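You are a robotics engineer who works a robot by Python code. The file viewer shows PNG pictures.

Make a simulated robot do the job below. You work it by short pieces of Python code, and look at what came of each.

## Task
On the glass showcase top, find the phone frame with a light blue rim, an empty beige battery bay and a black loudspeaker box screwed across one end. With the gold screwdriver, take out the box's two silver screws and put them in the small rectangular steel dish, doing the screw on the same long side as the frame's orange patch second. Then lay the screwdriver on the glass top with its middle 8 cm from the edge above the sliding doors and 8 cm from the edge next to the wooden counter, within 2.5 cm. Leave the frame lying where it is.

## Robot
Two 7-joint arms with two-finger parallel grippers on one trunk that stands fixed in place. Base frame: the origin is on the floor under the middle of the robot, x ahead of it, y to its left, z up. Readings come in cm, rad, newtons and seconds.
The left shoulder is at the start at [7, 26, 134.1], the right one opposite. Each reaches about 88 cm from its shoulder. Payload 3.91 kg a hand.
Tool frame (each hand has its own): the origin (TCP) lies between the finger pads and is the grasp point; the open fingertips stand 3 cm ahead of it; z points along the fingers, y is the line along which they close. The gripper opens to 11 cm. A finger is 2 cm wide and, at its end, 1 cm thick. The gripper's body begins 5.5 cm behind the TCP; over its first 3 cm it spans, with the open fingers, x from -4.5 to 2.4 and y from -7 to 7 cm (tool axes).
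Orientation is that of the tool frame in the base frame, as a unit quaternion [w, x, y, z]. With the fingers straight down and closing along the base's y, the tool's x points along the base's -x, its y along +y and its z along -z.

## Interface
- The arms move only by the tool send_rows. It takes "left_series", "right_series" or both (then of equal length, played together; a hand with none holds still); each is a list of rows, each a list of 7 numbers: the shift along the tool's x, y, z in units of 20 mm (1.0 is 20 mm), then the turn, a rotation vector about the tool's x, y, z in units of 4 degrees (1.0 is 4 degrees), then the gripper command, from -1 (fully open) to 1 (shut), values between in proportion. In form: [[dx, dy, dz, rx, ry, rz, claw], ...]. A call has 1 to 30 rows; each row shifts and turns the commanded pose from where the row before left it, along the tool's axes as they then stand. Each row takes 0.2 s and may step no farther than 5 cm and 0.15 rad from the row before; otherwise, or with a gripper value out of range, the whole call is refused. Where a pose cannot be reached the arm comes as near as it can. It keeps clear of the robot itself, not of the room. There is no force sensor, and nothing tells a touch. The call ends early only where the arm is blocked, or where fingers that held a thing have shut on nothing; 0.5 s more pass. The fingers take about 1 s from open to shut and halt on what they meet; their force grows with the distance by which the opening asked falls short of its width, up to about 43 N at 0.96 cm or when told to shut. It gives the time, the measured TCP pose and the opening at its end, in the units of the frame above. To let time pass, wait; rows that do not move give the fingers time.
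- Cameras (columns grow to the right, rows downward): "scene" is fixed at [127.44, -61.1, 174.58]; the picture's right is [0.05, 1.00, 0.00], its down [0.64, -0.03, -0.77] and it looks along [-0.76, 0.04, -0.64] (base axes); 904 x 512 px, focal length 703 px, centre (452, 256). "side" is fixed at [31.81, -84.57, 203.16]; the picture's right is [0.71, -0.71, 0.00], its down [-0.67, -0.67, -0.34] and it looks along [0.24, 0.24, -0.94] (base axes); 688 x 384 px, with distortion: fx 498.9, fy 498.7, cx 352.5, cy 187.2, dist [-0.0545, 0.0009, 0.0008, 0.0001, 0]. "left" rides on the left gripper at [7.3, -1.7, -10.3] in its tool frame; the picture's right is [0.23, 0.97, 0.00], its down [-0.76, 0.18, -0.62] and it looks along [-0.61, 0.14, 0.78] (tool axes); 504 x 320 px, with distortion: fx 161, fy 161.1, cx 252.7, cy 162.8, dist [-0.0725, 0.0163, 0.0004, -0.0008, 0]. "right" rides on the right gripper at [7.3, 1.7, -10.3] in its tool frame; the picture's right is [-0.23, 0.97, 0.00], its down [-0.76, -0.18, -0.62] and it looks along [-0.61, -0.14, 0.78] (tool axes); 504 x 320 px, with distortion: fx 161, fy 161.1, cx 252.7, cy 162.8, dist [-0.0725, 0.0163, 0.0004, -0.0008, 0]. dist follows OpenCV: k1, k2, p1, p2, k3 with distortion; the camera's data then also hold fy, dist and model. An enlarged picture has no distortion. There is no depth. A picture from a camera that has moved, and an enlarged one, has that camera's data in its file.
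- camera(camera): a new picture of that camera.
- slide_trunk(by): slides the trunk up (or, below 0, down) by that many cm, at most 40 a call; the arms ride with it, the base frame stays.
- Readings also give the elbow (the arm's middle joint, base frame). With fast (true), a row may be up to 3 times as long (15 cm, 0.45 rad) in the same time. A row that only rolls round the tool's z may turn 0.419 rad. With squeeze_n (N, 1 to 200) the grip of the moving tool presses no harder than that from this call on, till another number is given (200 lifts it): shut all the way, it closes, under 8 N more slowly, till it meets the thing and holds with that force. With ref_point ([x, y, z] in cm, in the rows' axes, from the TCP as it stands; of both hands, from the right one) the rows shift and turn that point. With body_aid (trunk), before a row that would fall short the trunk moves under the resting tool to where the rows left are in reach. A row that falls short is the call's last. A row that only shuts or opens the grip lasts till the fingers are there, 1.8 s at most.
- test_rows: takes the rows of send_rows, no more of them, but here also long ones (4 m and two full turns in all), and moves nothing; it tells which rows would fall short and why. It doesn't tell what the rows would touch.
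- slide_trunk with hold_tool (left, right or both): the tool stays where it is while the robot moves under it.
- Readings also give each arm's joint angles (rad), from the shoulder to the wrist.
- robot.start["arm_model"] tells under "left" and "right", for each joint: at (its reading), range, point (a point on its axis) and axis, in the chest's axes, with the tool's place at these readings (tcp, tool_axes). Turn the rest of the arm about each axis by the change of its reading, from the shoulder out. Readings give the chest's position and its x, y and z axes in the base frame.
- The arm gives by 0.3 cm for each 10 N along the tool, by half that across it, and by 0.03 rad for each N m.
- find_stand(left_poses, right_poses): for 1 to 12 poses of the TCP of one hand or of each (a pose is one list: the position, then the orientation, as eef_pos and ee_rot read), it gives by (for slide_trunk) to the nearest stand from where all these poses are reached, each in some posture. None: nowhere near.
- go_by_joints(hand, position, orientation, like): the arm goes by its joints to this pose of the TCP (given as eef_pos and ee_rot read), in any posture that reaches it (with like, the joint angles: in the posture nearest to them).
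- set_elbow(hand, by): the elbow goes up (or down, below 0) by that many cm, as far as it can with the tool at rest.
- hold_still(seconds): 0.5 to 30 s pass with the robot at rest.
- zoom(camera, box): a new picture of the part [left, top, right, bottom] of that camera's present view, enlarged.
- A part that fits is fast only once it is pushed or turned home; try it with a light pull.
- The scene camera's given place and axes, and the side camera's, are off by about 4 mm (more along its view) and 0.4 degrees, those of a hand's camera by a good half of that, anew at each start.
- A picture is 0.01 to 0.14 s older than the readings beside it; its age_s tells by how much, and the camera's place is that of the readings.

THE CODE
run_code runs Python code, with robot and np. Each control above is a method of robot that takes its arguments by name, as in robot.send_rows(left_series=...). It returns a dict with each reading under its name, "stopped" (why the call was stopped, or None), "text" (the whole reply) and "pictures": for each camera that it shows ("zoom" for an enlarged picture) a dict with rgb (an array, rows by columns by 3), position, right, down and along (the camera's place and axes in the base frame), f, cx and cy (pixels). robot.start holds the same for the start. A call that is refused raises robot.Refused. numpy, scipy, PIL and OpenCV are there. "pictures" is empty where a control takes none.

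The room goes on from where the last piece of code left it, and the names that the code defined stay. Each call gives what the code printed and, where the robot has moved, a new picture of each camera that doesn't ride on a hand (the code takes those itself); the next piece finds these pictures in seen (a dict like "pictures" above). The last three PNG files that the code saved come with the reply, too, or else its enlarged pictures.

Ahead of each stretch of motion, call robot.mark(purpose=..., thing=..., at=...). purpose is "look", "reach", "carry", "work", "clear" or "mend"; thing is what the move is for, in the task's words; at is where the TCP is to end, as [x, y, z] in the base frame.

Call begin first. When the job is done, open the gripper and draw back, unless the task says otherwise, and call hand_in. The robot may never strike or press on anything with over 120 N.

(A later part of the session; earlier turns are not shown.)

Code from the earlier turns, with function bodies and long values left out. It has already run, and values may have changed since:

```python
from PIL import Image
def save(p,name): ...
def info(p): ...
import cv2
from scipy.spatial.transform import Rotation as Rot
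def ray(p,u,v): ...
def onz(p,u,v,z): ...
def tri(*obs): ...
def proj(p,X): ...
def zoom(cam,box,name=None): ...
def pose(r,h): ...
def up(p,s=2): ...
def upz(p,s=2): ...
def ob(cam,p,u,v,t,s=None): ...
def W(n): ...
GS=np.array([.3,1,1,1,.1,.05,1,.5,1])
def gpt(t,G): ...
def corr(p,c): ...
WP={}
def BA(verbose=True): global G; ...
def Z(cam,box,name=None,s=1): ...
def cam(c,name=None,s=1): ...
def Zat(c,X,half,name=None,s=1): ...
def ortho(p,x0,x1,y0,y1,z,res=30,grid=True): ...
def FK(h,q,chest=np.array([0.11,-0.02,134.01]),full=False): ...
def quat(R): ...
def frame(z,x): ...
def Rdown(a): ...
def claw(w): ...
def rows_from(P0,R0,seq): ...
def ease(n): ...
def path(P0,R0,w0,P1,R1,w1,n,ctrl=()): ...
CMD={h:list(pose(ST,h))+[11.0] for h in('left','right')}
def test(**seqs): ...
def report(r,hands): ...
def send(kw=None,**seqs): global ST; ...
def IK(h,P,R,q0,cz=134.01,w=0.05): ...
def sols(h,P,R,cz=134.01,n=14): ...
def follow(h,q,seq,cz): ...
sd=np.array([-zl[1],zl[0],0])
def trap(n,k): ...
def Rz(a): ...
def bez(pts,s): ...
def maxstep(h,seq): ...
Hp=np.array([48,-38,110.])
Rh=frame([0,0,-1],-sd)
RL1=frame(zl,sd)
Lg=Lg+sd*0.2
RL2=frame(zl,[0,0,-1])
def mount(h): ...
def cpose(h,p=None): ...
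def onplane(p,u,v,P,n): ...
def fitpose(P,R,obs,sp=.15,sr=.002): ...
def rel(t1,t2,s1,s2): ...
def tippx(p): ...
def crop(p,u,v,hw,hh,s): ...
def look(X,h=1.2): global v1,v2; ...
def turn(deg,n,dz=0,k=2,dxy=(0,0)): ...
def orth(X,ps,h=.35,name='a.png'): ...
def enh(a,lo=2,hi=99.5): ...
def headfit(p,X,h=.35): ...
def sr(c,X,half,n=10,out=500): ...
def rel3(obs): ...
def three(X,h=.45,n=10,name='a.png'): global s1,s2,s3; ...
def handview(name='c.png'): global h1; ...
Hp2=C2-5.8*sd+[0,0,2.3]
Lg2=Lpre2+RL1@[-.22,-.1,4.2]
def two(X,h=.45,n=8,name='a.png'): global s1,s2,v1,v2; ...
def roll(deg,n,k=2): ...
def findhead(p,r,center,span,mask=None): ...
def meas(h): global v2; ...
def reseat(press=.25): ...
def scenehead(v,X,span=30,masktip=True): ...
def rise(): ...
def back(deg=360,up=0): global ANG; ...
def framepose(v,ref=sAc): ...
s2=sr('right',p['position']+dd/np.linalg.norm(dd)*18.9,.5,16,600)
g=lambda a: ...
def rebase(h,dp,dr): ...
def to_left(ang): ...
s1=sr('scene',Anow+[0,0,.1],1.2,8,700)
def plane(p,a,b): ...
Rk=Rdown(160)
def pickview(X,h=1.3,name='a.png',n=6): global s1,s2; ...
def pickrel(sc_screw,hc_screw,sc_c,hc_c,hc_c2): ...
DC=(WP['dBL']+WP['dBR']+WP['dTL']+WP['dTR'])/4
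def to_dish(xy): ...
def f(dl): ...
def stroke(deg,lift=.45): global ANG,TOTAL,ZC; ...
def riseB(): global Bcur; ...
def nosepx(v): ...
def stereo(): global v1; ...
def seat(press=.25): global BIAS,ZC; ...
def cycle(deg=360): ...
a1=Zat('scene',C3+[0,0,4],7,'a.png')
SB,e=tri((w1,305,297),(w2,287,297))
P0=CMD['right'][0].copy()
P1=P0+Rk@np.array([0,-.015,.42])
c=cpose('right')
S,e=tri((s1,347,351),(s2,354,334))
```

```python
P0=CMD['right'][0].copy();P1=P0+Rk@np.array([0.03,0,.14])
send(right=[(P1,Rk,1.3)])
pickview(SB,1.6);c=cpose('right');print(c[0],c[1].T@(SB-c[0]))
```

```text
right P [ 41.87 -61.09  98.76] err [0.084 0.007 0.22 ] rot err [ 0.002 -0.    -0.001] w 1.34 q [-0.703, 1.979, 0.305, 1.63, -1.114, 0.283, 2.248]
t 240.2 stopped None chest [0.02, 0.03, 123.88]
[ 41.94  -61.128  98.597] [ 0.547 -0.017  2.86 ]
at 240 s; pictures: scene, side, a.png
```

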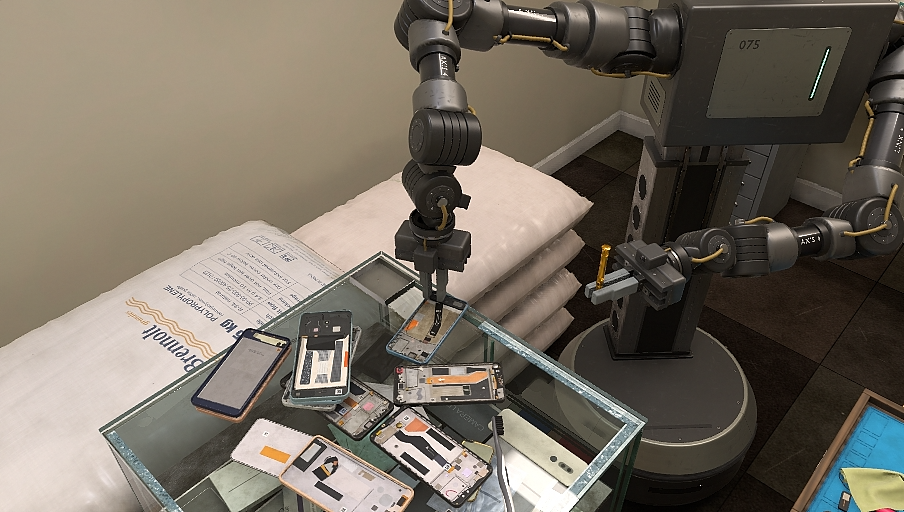

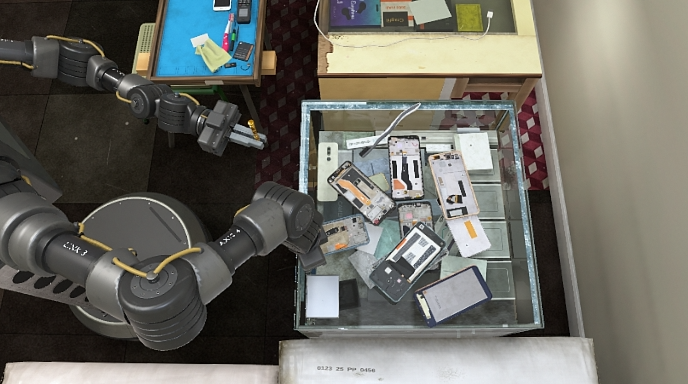

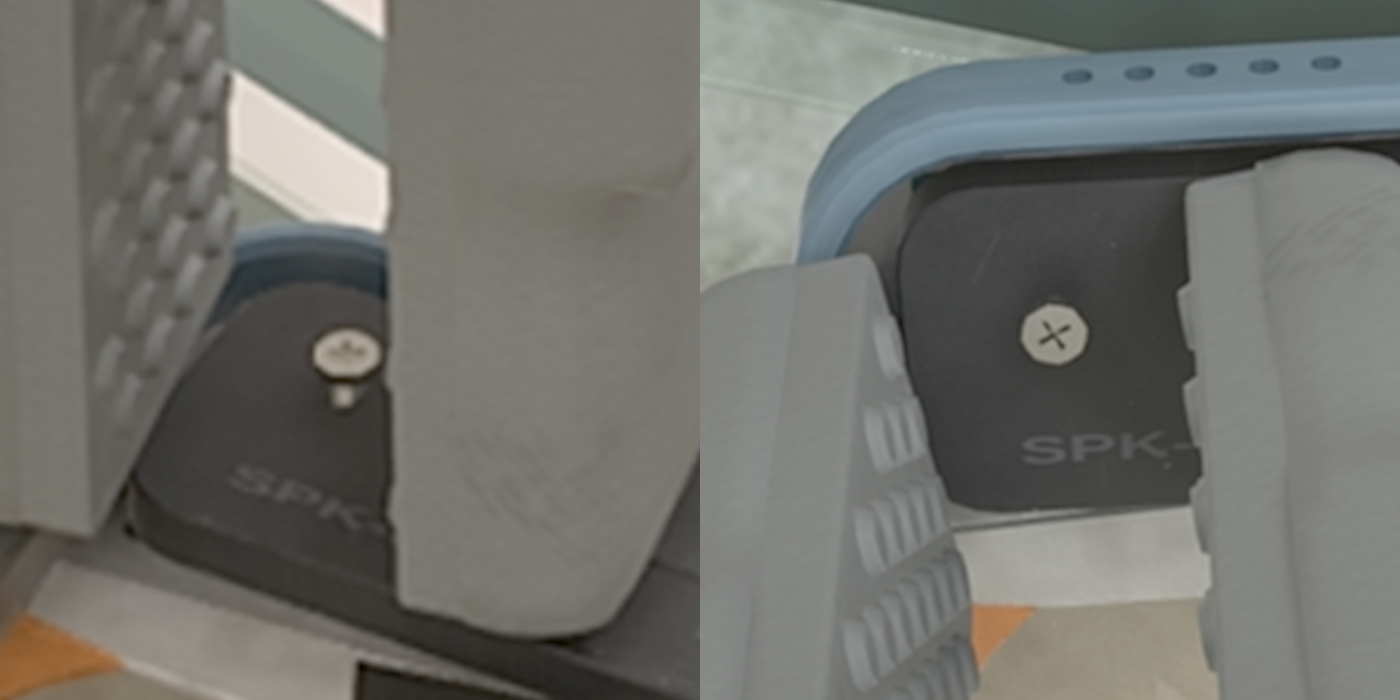

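```python
P0=CMD['right'][0].copy();P1=P0+[0,0,.21]
send(right=[(P1,Rk,1.3),(P1,Rk,.65)])
pickview(SB,1.6);c=cpose('right');print(c[0],c[1].T@(SB-c[0]))
```

```text
right P [ 41.89 -61.12  98.76] err [ 0.104 -0.023  0.01 ] rot err [-0.001 -0.004  0.001] w 0.64 q [-0.7, 1.977, 0.305, 1.632, -1.115, 0.281, 2.248]
t 240.9 stopped None chest [0.05, 0.0, 123.87]
[ 41.96  -61.143  98.595] [ 0.573 -0.009  2.857]
at 241 s; pictures: scene, side, a.png
```

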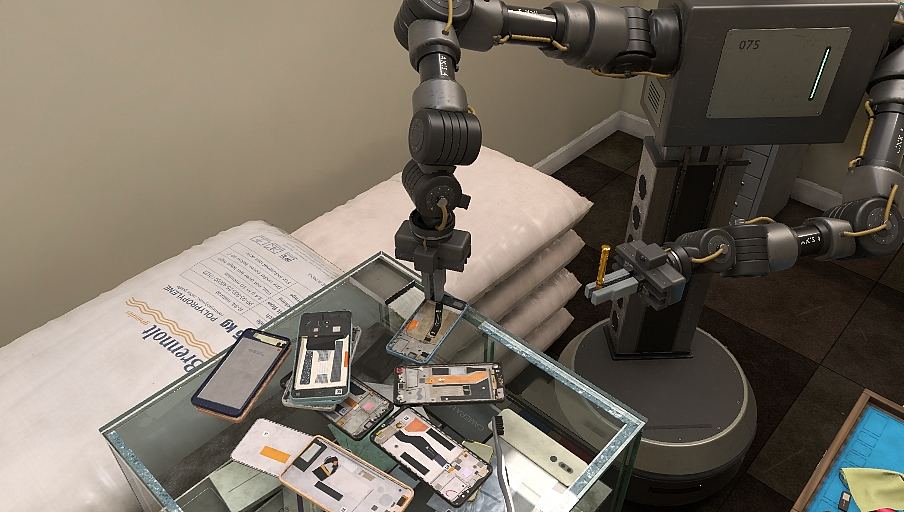

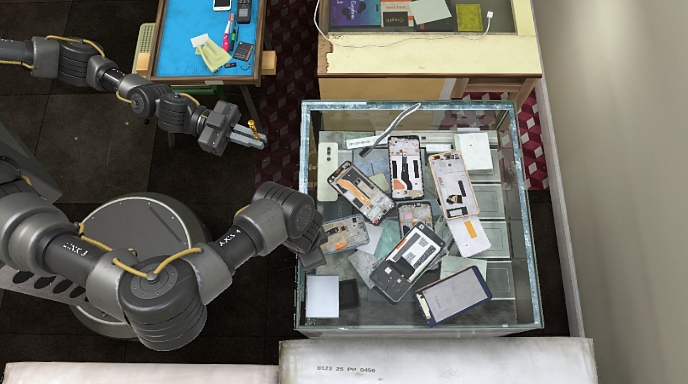

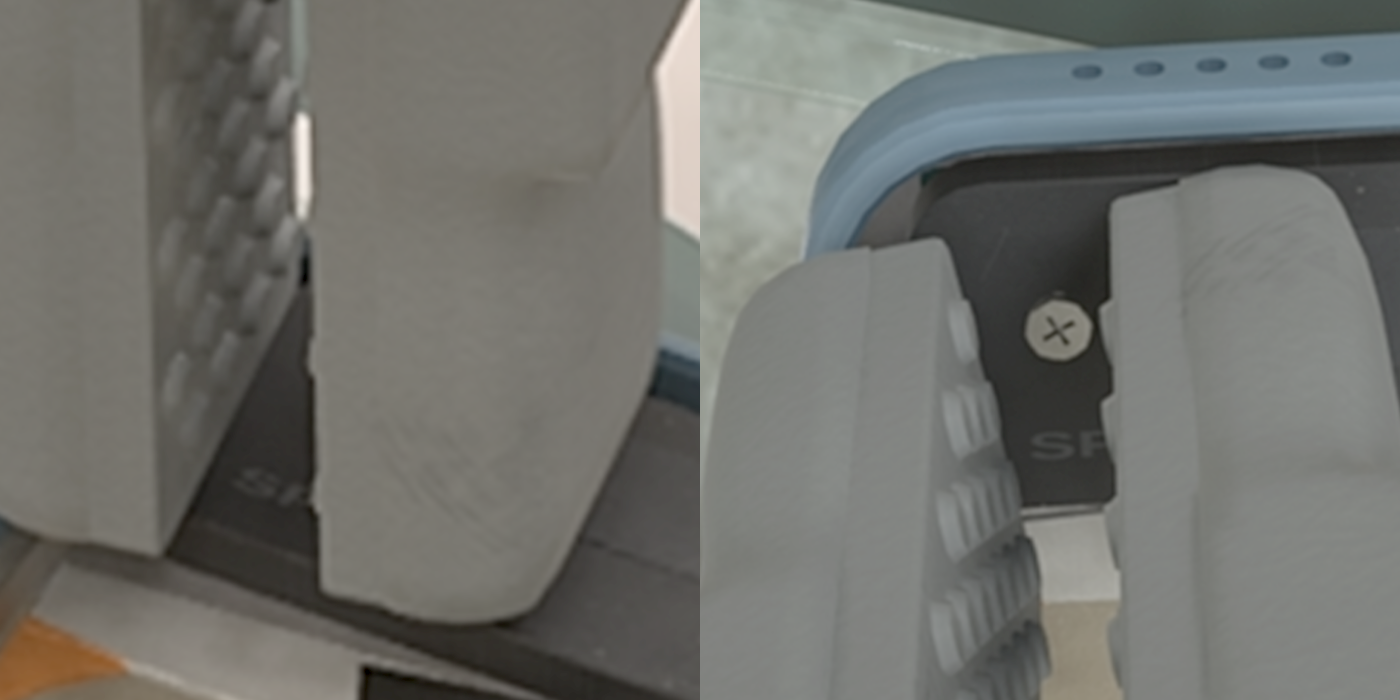

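```python
P1=CMD['right'][0].copy()
send(right=[(P1,Rk,.14),(P1,Rk,.14)])
pickview(SB,1.6);c=cpose('right');print(c[0],c[1].T@(SB-c[0]))
```

```text
right P [ 41.76 -61.2   98.82] err [-0.026 -0.103  0.07 ] rot err [-0.    -0.002 -0.001] w 0.14 q [-0.696, 1.976, 0.304, 1.634, -1.117, 0.279, 2.248]
t 241.7 stopped None chest [0.05, 0.0, 123.87]
[ 41.766 -61.212  98.632] [0.413 0.124 2.895]
at 242 s; pictures: scene, side, a.png
```

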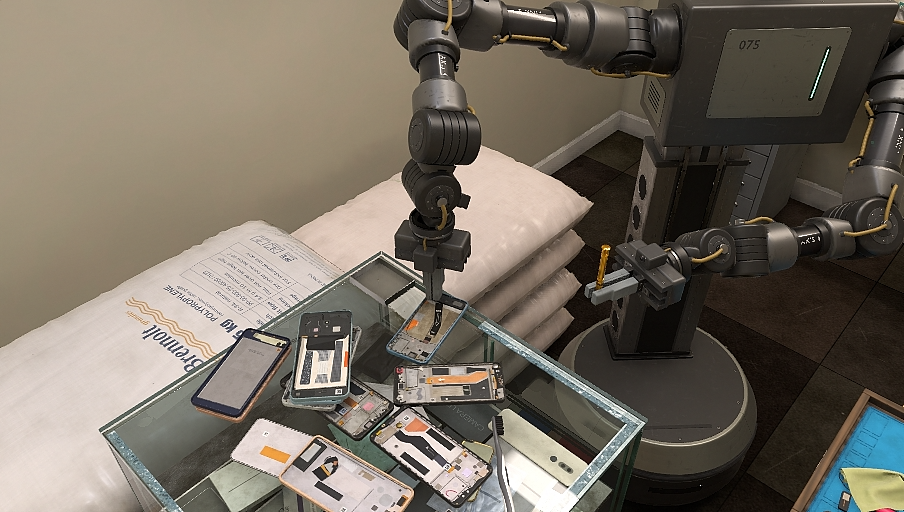

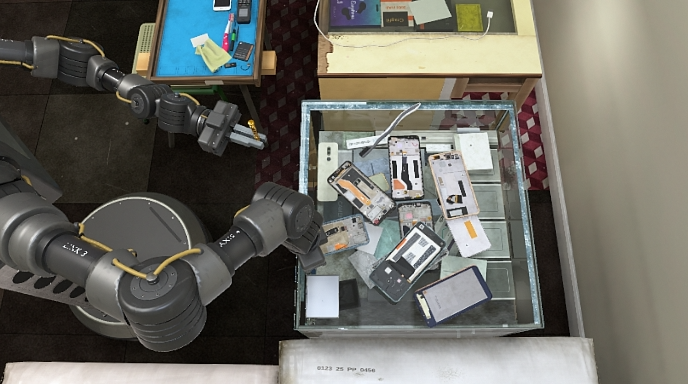

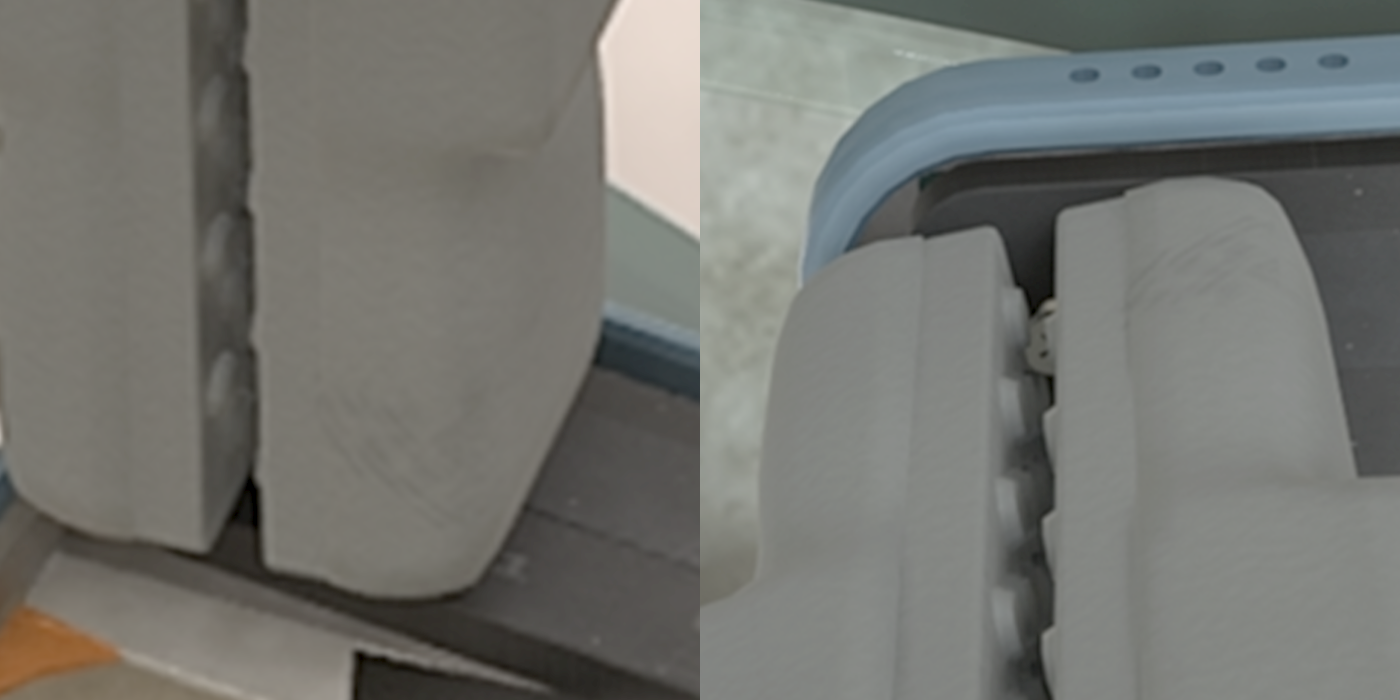

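```python
P1=CMD['right'][0].copy()
xyB=DC[:2]+[1.3,1.3]
robot.mark(purpose='carry',thing='second silver screw (orange side)',at=[float(x) for x in np.array([*xyB,94.8+.45+3.02])-Rk[:,0]*.5])
send(right=[(P1+[0,0,h],Rk,.14) for h in(.06,.15,.28,.45,.7)])
pickview(SB,1.6);c=cpose('right');print(c[0],c[1].T@(SB-c[0]))
Zat('side',SB,4,'b.png');
```

```text
right P [ 41.88 -61.09  99.53] err [0.094 0.007 0.08 ] rot err [-0.    -0.002 -0.001] w 0.14 q [-0.675, 1.979, 0.302, 1.637, -1.133, 0.288, 2.246]
t 243.1 stopped None chest [0.05, -0.01, 123.87]
[ 41.793 -61.242  99.41 ] [0.453 0.143 3.673]
at 243 s; pictures: scene, side, a.png, b.png
```

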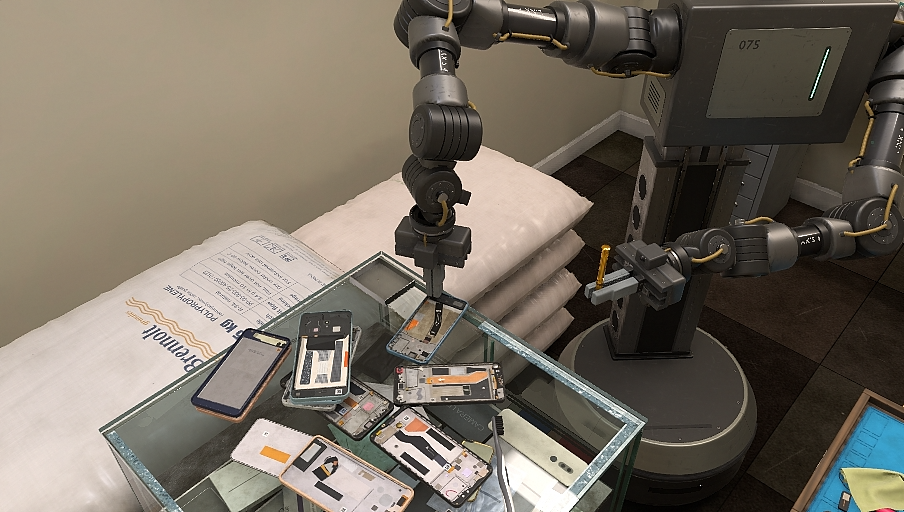

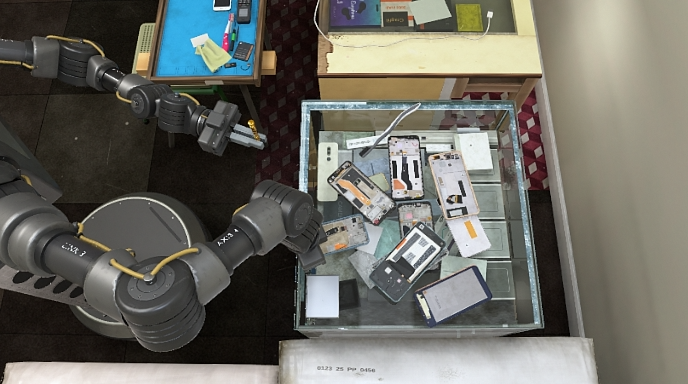

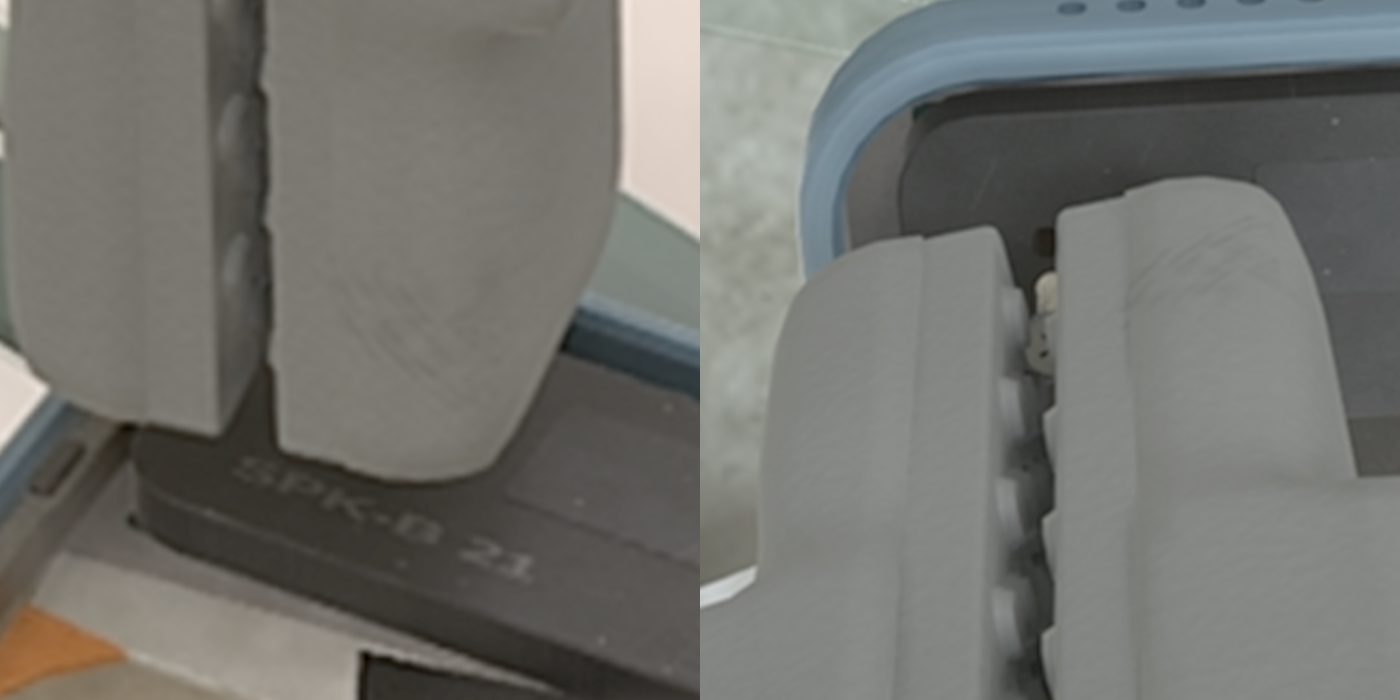

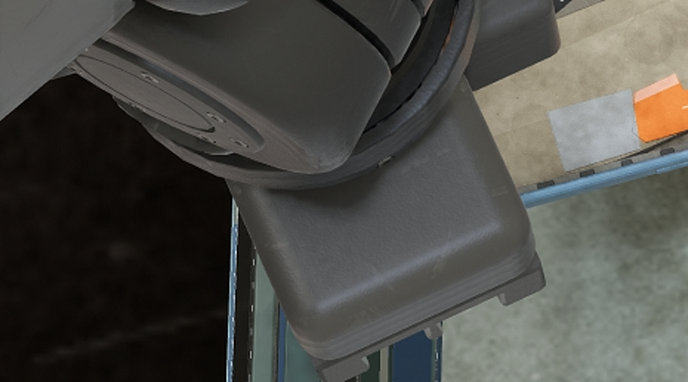

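```python
xyB=DC[:2]+[.9,.9]
Pd,seq=to_dish(xyB)
robot.mark(purpose='carry',thing='second silver screw (orange side)',at=[float(x) for x in Pd])
send(right=seq)
c=cpose('right');print(c[0])
s2=sr('right',c[0]+c[1]@[.35,0,3],3,5,700);s1=sr('scene',np.array([*xyB,95]),3.5,5,700)
Image.fromarray(np.hstack([g(s1['rgb']),g(s2['rgb'])])).save('a.png')
```

```text
[(4.8, 96.3), (4.7, 96.7), (4.5, 97.3), (3.9, 97.8), (3.1, 98.3), (2.1, 98.6), (0.9, 98.6), (-0.2, 98.4), (-1.2, 98.0), (-2.0, 97.3), (-2.6, 96.6), (-2.8, 95.8), (-2.9, 95.2), (-2.9, 94.9)]
right P [ 38.9  -69.29  98.52] err [ 0.026 -0.108  0.25 ] rot err [-0.001 -0.004  0.001] w 0.14 q [-0.635, 1.913, 0.183, 1.403, -1.136, 0.347, 1.97]
t 246.4 stopped None chest [-0.07, -0.06, 123.97]
[ 38.823 -69.209  98.433]
at 246 s; pictures: scene, side, a.png
```

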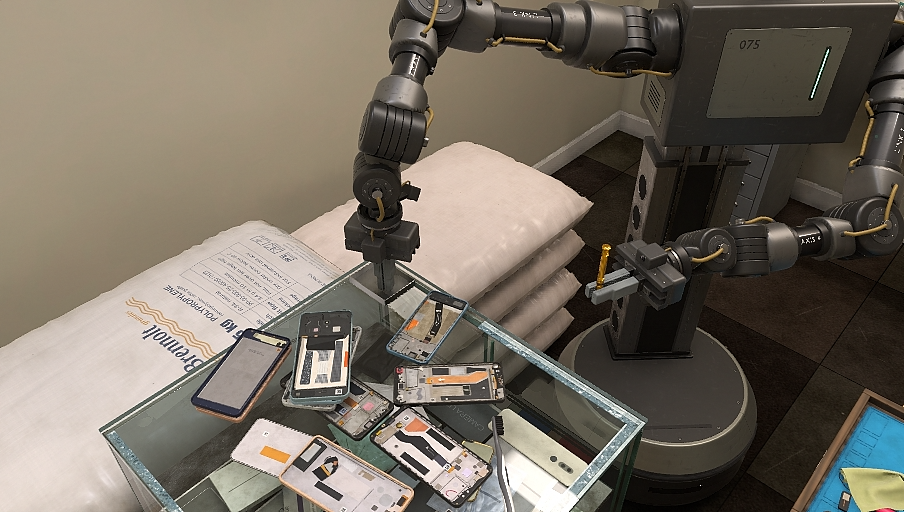

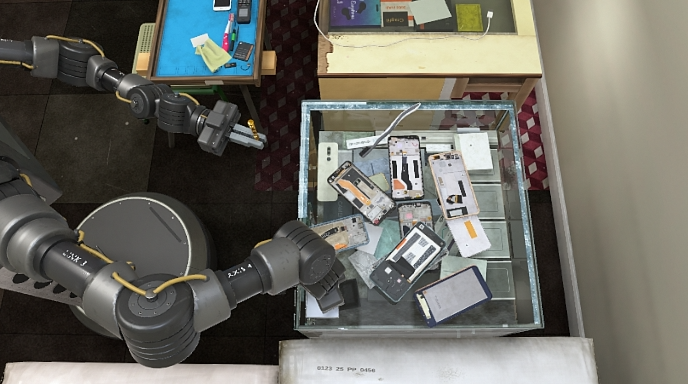

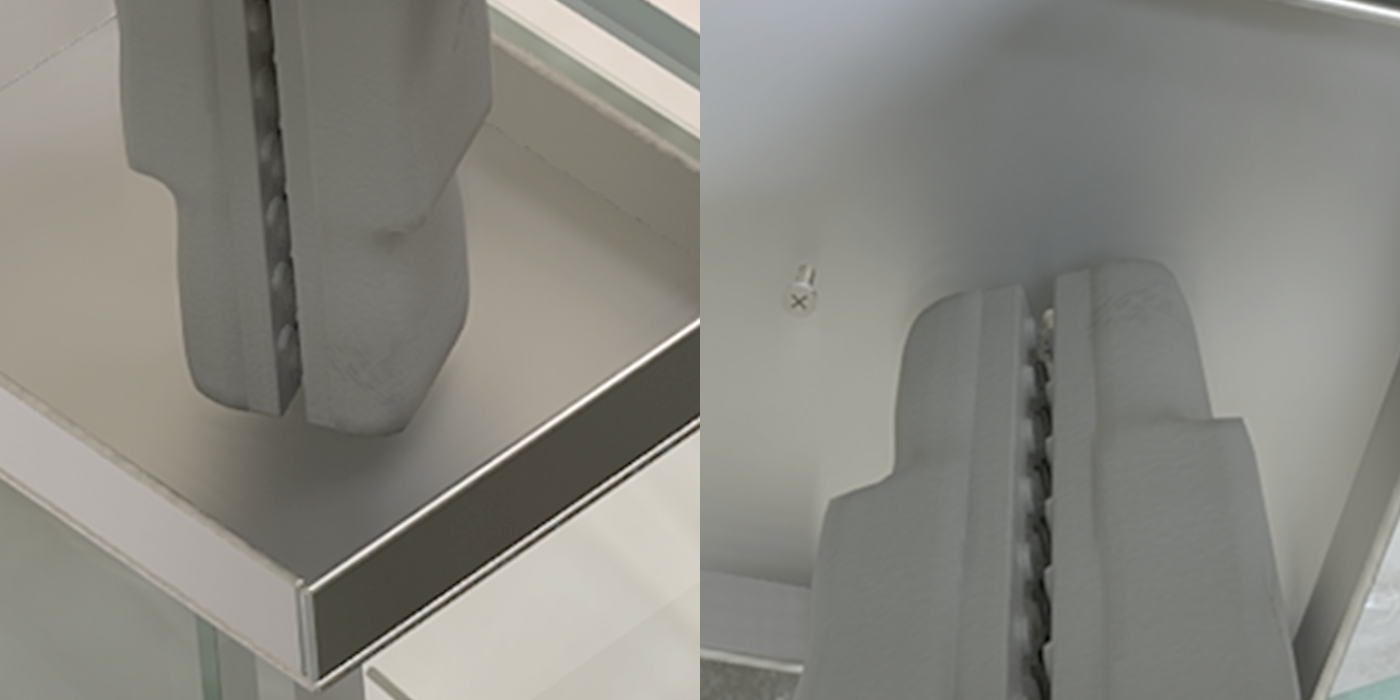

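```python
for z in(94.8,95.0,95.2,95.4):print(z,onz(s2,99,299,z),onz(s2,107,270,z))
w2=sr('side',np.array([36.9,-70.7,95.2]),1.5,5,600);Image.fromarray(enh(w2['rgb'],1,99.8)).save('a.png')
print(WP)
```

```text
94.8 [ 37.164 -70.853  94.8  ] [ 36.984 -70.624  94.8  ]
95.0 [ 37.097 -70.772  95.   ] [ 36.92  -70.547  95.   ]
95.2 [ 37.031 -70.692  95.2  ] [ 36.856 -70.47   95.2  ]
95.4 [ 36.964 -70.612  95.4  ] [ 36.792 -70.393  95.4  ]
{'A': array([ 42.83 , -58.325,  95.558]), 'B': array([ 41.189, -61.182,  95.559]), 'butt': array([ 45.884, -68.534,  95.361]), 'c1': array([ 28.499, -70.466,  94.672]), 'c2': array([ 67.224, -31.744,  94.673]), 'c3': array([  65.871, -107.927,   94.673]), 'dBL': array([ 31.944, -70.586,  96.193]), 'dBR': array([ 36.805, -75.48 ,  96.219]), 'dTL': array([ 38.205, -64.327,  96.183]), 'dTR': array([ 43.061, -69.251,  96.192]), 'lens': array([ 64.297, -43.4  ,  81.671]), 'nose': array([ 53.905, -72.793,  95.345]), 'p1': array([ 50.508, -90.699,  96.2  ]), 'p2': array([ 53.322, -84.895,  96.145]), 'p3': array([ 49.219, -89.565,  96.2  ]), 'tb': array([ 86.877, -53.354,  95.377]), 'dot': array([ 52.608, -65.754,  95.161]), 'pink': array([ 51.183, -64.901,  95.208])}
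at 246 s; pictures: a.png
```

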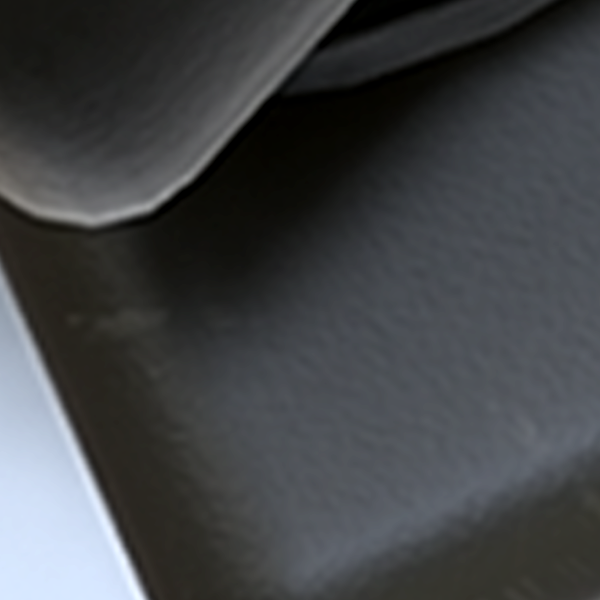

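```python
P1=CMD['right'][0]-[0,0,.13]
send(right=[(P1,Rk,.14)])
robot.mark(purpose='clear',thing='second silver screw (orange side)',at=[float(x) for x in P1+[0,0,4]])
send(right=[(P1,Rk,1.3),(P1,Rk,1.3)])
c=cpose('right');print(c[0])
s2=sr('right',c[0]+c[1]@[.35,0,3],3,5,700);s1=sr('scene',np.array([*xyB,95]),3.5,5,700)
Image.fromarray(np.hstack([g(s1['rgb']),g(s2['rgb'])])).save('a.png')
print('Hp',Hp,'Lg',Lg,'Hp2',Hp2,'Lg2',Lg2,RL1.T@(Hp-Lg),RL1.T@(Hp2-Lg2),Rot.from_matrix(RL2.T@RL1).as_rotvec())
```

```text
right P [ 38.9  -69.18  98.51] err [0.026 0.002 0.37 ] rot err [-0.003 -0.006  0.001] w 0.14 q [-0.635, 1.915, 0.183, 1.407, -1.136, 0.346, 1.974]
t 247.0 stopped None chest [-0.09, -0.05, 123.96]
right P [ 38.88 -69.16  98.11] err [ 0.006  0.022 -0.03 ] rot err [-0.003 -0.004  0.001] w 1.32 q [-0.641, 1.913, 0.185, 1.408, -1.131, 0.342, 1.976]
t 247.8 stopped None chest [-0.04, -0.11, 123.95]
[ 38.769 -69.222  98.12 ]
Hp [ 48. -38. 110.] Lg [ 50.055 -34.835 107.4  ] Hp2 [ 45.644 -39.099 106.3  ] Lg2 [ 50.151 -35.562 103.9  ] [-3.2  2.6  2. ] [-5.58  2.4   1.3 ] [-0.    -0.     1.571]
at 248 s; pictures: scene, side, a.png
```

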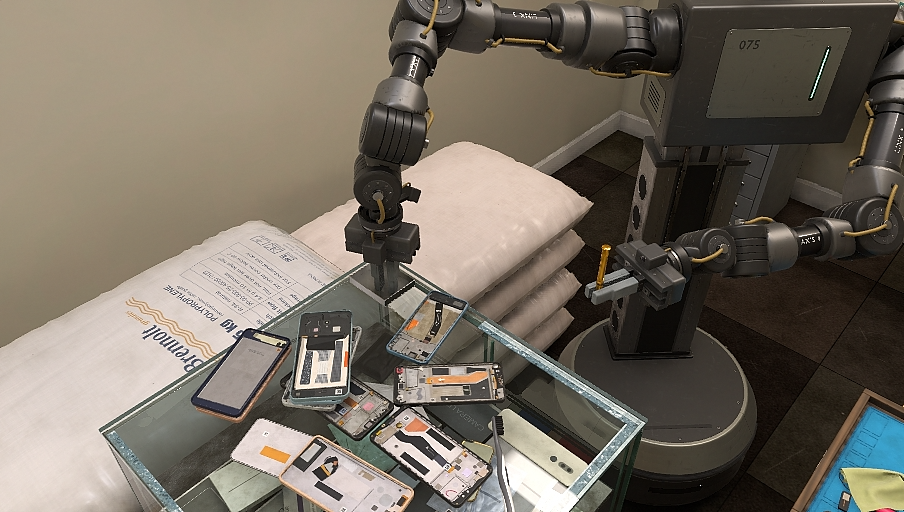

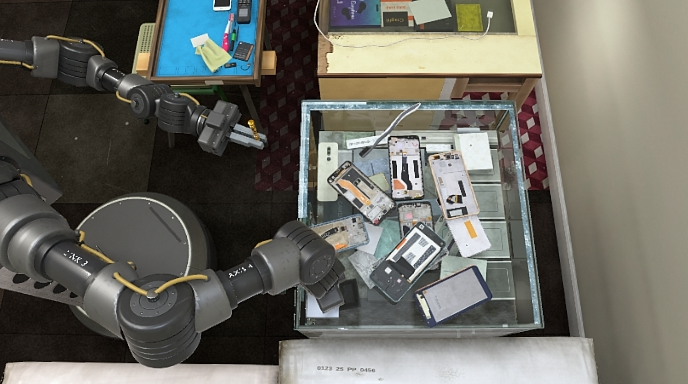

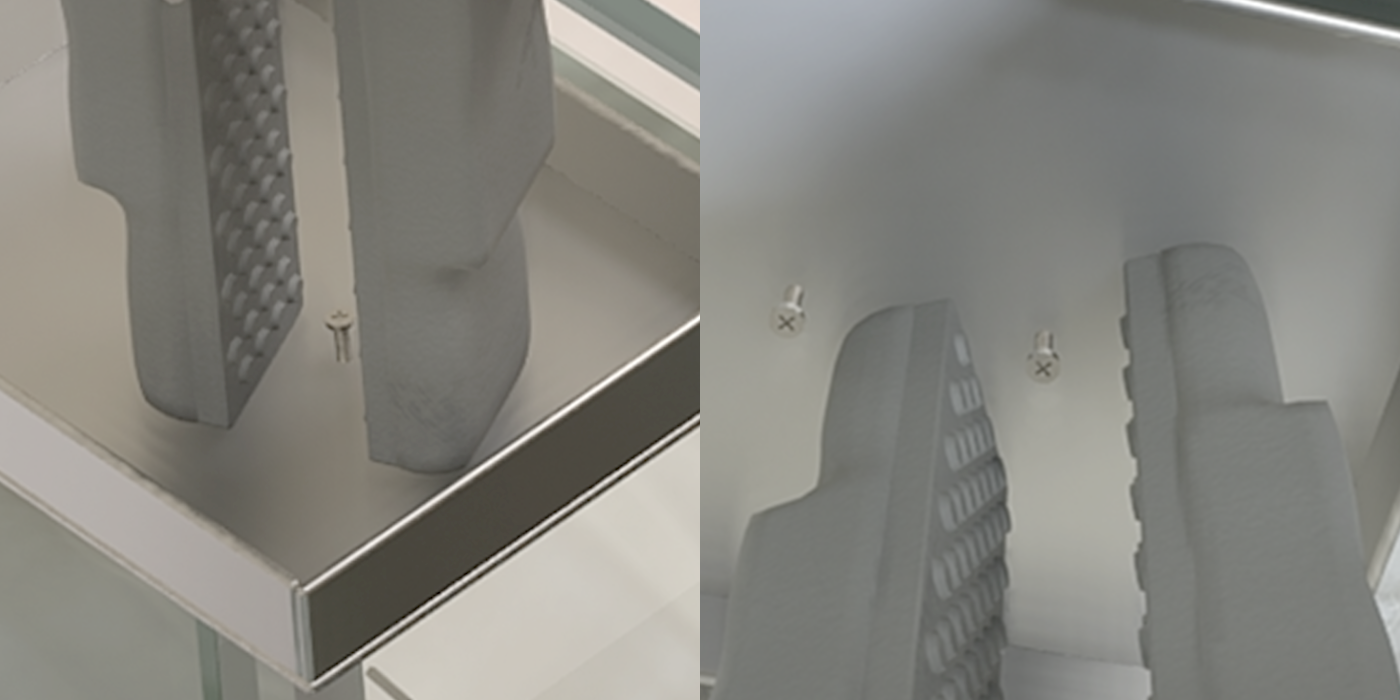

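```python
cL=cpose('left');L0=CMD['left'][0].copy();print(cL[0],L0)
Hp3=(cL[0]+L0)/2+RL1@np.array([-4.7,2.3,1.45]);Hpre=Hp3+[0,0,2.2]
P0=CMD['right'][0].copy()
up=[(P0+[0,0,h],Rk,1.3) for h in(.3,1.1,2.4)];E=up[-1][0];n=17
ss=[1-(1-(i+1)/n)**1.7 for i in range(n)]
ss=[.5*s+.5*e for s,e in zip(ss,ease(n))]
rest=[(bez([E,E+[0,0,8],Hpre+[-1,-4,6],Hpre+[0,0,3],Hpre],s),Rz(np.radians(45)*min(1,max(0,(s-.05)/.85)))@Rk,1.3 if s<.2 else 2.6) for s in ss]
rest[-1]=(Hpre,Rh,2.6);rseq=up+rest
m=14;lseq=[(L0,RL2@Rz(np.pi/2*s),0) for s in trap(m,3)];lseq[-1]=(L0,RL1,0);lseq+= [lseq[-1]]*(len(rseq)-m)
print(maxstep('right',rseq),maxstep('left',lseq));print(np.array([a for a,b,c in rseq]).round(1))
t=test(right=rseq,left=lseq);print(t);assert 'every row' in t
robot.mark(purpose='reach',thing='gold screwdriver',at=[float(x) for x in Hp3])
send(right=rseq,left=lseq)
Xm=Hp3-[0,0,2.3]+sd*1.6
a1=Zat('scene',Xm+[0,0,1],6,'a.png');a2=Zat('left',Xm,7,'b.png',2);a3=Zat('right',Xm,6,'c.png',2)
```

```text
[ 49.948 -35.318 103.826] [ 49.979 -35.334 103.85 ]
(np.float64(4.0784381940272185), np.float64(0.0697385398009579)) (np.float64(0.0), np.float64(0.14279969780552246))
[[ 38.9 -69.2  98.4]
 [ 38.9 -69.2  99.2]
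 [ 38.9 -69.2 100.5]
 [ 39.  -68.7 102.3]
 [ 39.4 -67.2 104.2]
 [ 40.  -64.7 106. ]
 [ 40.7 -61.5 107.6]
 [ 41.6 -57.9 109. ]
 [ 42.5 -54.1 110. ]
 [ 43.4 -50.4 110.8]
 [ 44.2 -47.1 111.2]
 [ 44.9 -44.3 111.3]
 [ 45.4 -42.2 111.1]
 [ 45.8 -40.7 110.7]
 [ 46.1 -39.7 110.2]
 [ 46.2 -39.1 109.7]
 [ 46.3 -38.8 109.2]
 [ 46.3 -38.7 108.8]
 [ 46.3 -38.6 108.5]
 [ 46.3 -38.6 108.3]]
every row is in reach
right P [ 46.32 -38.58 108.43] err [0.003 0.047 0.092] rot err [ 0.     0.    -0.001] w 2.65 q [-0.679, 2.405, 0.52, 2.021, -0.984, 0.407, 2.203]
left P [ 50.05 -35.41 103.94] err [ 0.071 -0.076  0.09 ] rot err [-0.002  0.002 -0.   ] w 0.63 q [1.222, -0.318, -1.911, 1.208, 0.428, -0.398, -0.246]
t 252.2 stopped None chest [0.03, -0.0, 124.09]
Traceback (most recent call last):
  File "code117", line 15, in <module>
    a1=Zat('scene',Xm+[0,0,1],6,'a.png');a2=Zat('left',Xm,7,'b.png',2);a3=Zat('right',Xm,6,'c.png',2)
                                            ~~~^^^^^^^^^^^^^^^^^^^^^^^
  File "code10", line 14, in Zat
    return Z(c,[max(0,u-w),max(0,v-h),min(Wd,u+w),min(H,v+h)],name,s)
  File "code10", line 4, in Z
    if s>1:z=upz(z,s)
             ~~~^^^^^
  File "code7", line 6, in upz
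    q=dict(p);q['rgb']=up(p,s);q['f']=p['f']*s;q['cx']=(p['cx']+.5)*s-.5;q['cy']=(p['cy']+.5)*s-.5
                       ~~^^^^^
TypeError: 'list' object is not callable
at 252 s; pictures: scene, side, a.png
```

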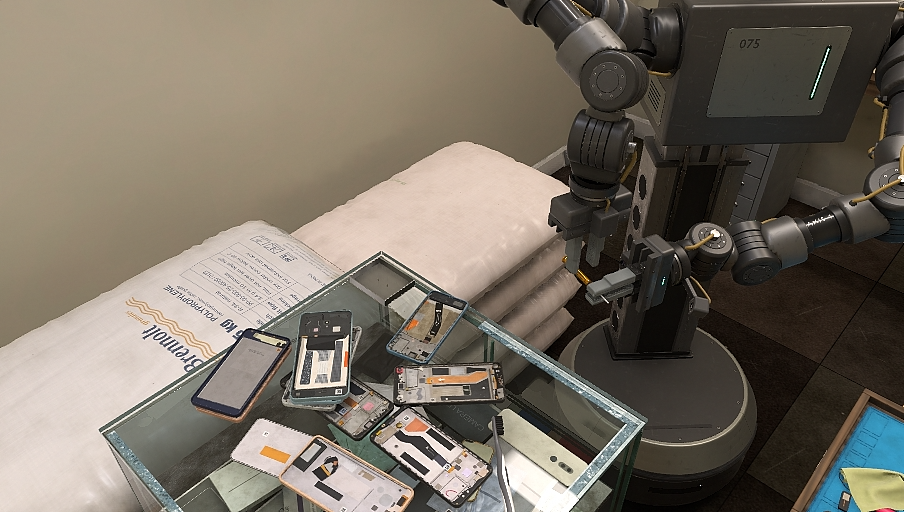

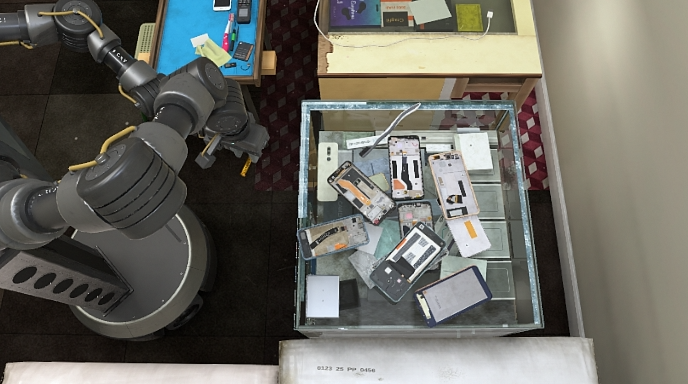

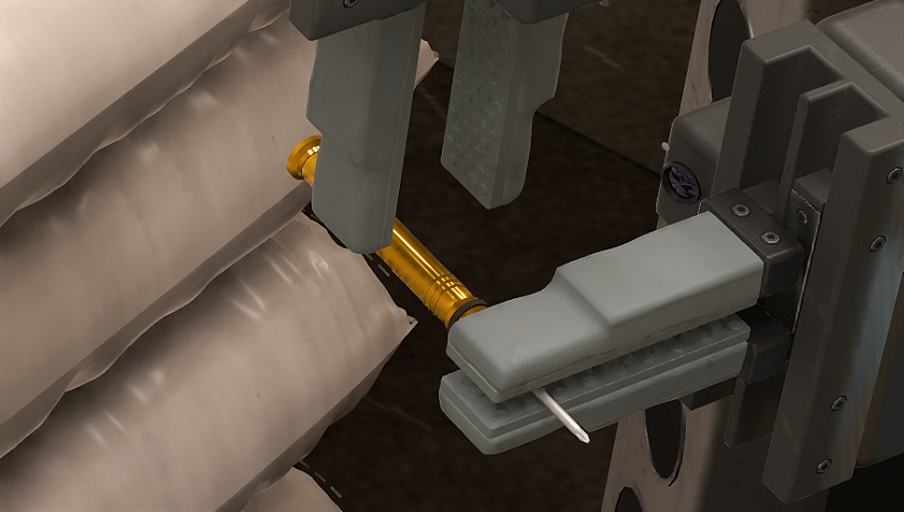

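```python
def up(p,s):
    return cv2.resize(p['rgb'],None,fx=s,fy=s,interpolation=cv2.INTER_CUBIC)
a2=Zat('side',Xm,6,'a.png');a4=Zat('left',Xm,7,'b.png',2);a3=Zat('right',Xm,6,'c.png',2)
```

```text
at 252 s; pictures: a.png, b.png, c.png
```

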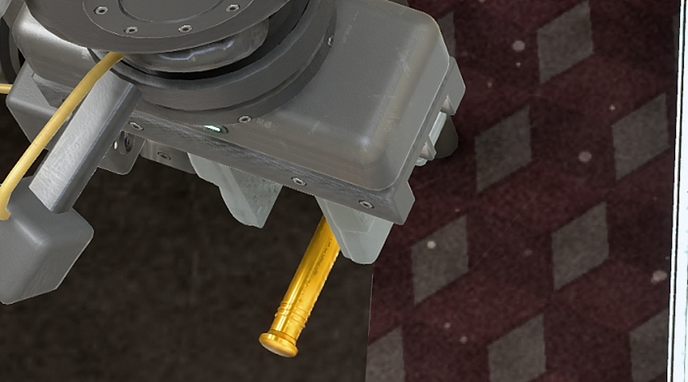

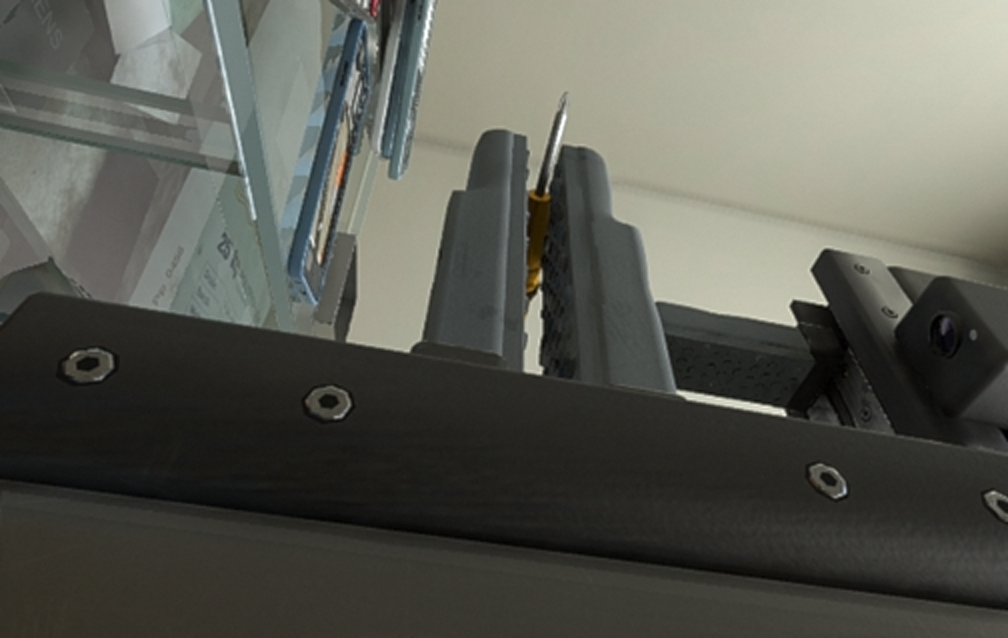

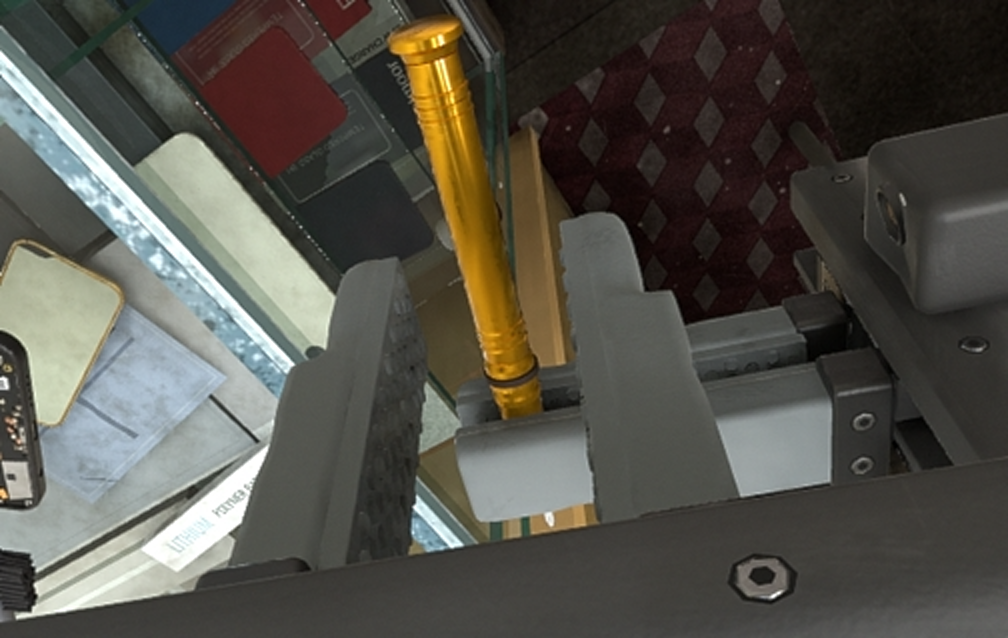

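```python
cR=cpose('right')
bt,e=tri((a1,307,156),(a2,278,346),(a3,425,31));print(bt,e)
tp_,e=tri((a1,588,441),(a3,550,527),(a4,566,93));print(tp_,e,np.linalg.norm(bt-tp_))
rg,e=tri((a1,467,316),(a3,511,372));print(rg,e)
for X in(bt,rg,tp_):print(cR[1].T@(X-cR[0]))
TG=np.array([67.22,-43.05,94.7])
w1=Zat('side',TG,14,'a.png',2);w2=Zat('scene',TG,13,'b.png')
Image.fromarray(ortho(w1,52,82,-58,-28,94.7,30,2)).save('c.png')
```

```text
[ 42.795 -40.383 103.795] [0.07037946088072865, 0.021439223183069924, 0.07408064949358231]
[ 52.846 -35.655 103.748] [0.0927993482613328, 0.058376632129899624, 0.1100778413043708] 11.107452949965628
[ 48.771 -37.598 103.857] [0.06380191199757528, 0.06380191199758724]
[ 4.02  -0.182  4.441]
[-2.573 -0.178  4.38 ]
[-7.087 -0.135  4.489]
at 252 s; pictures: a.png, b.png, c.png
```

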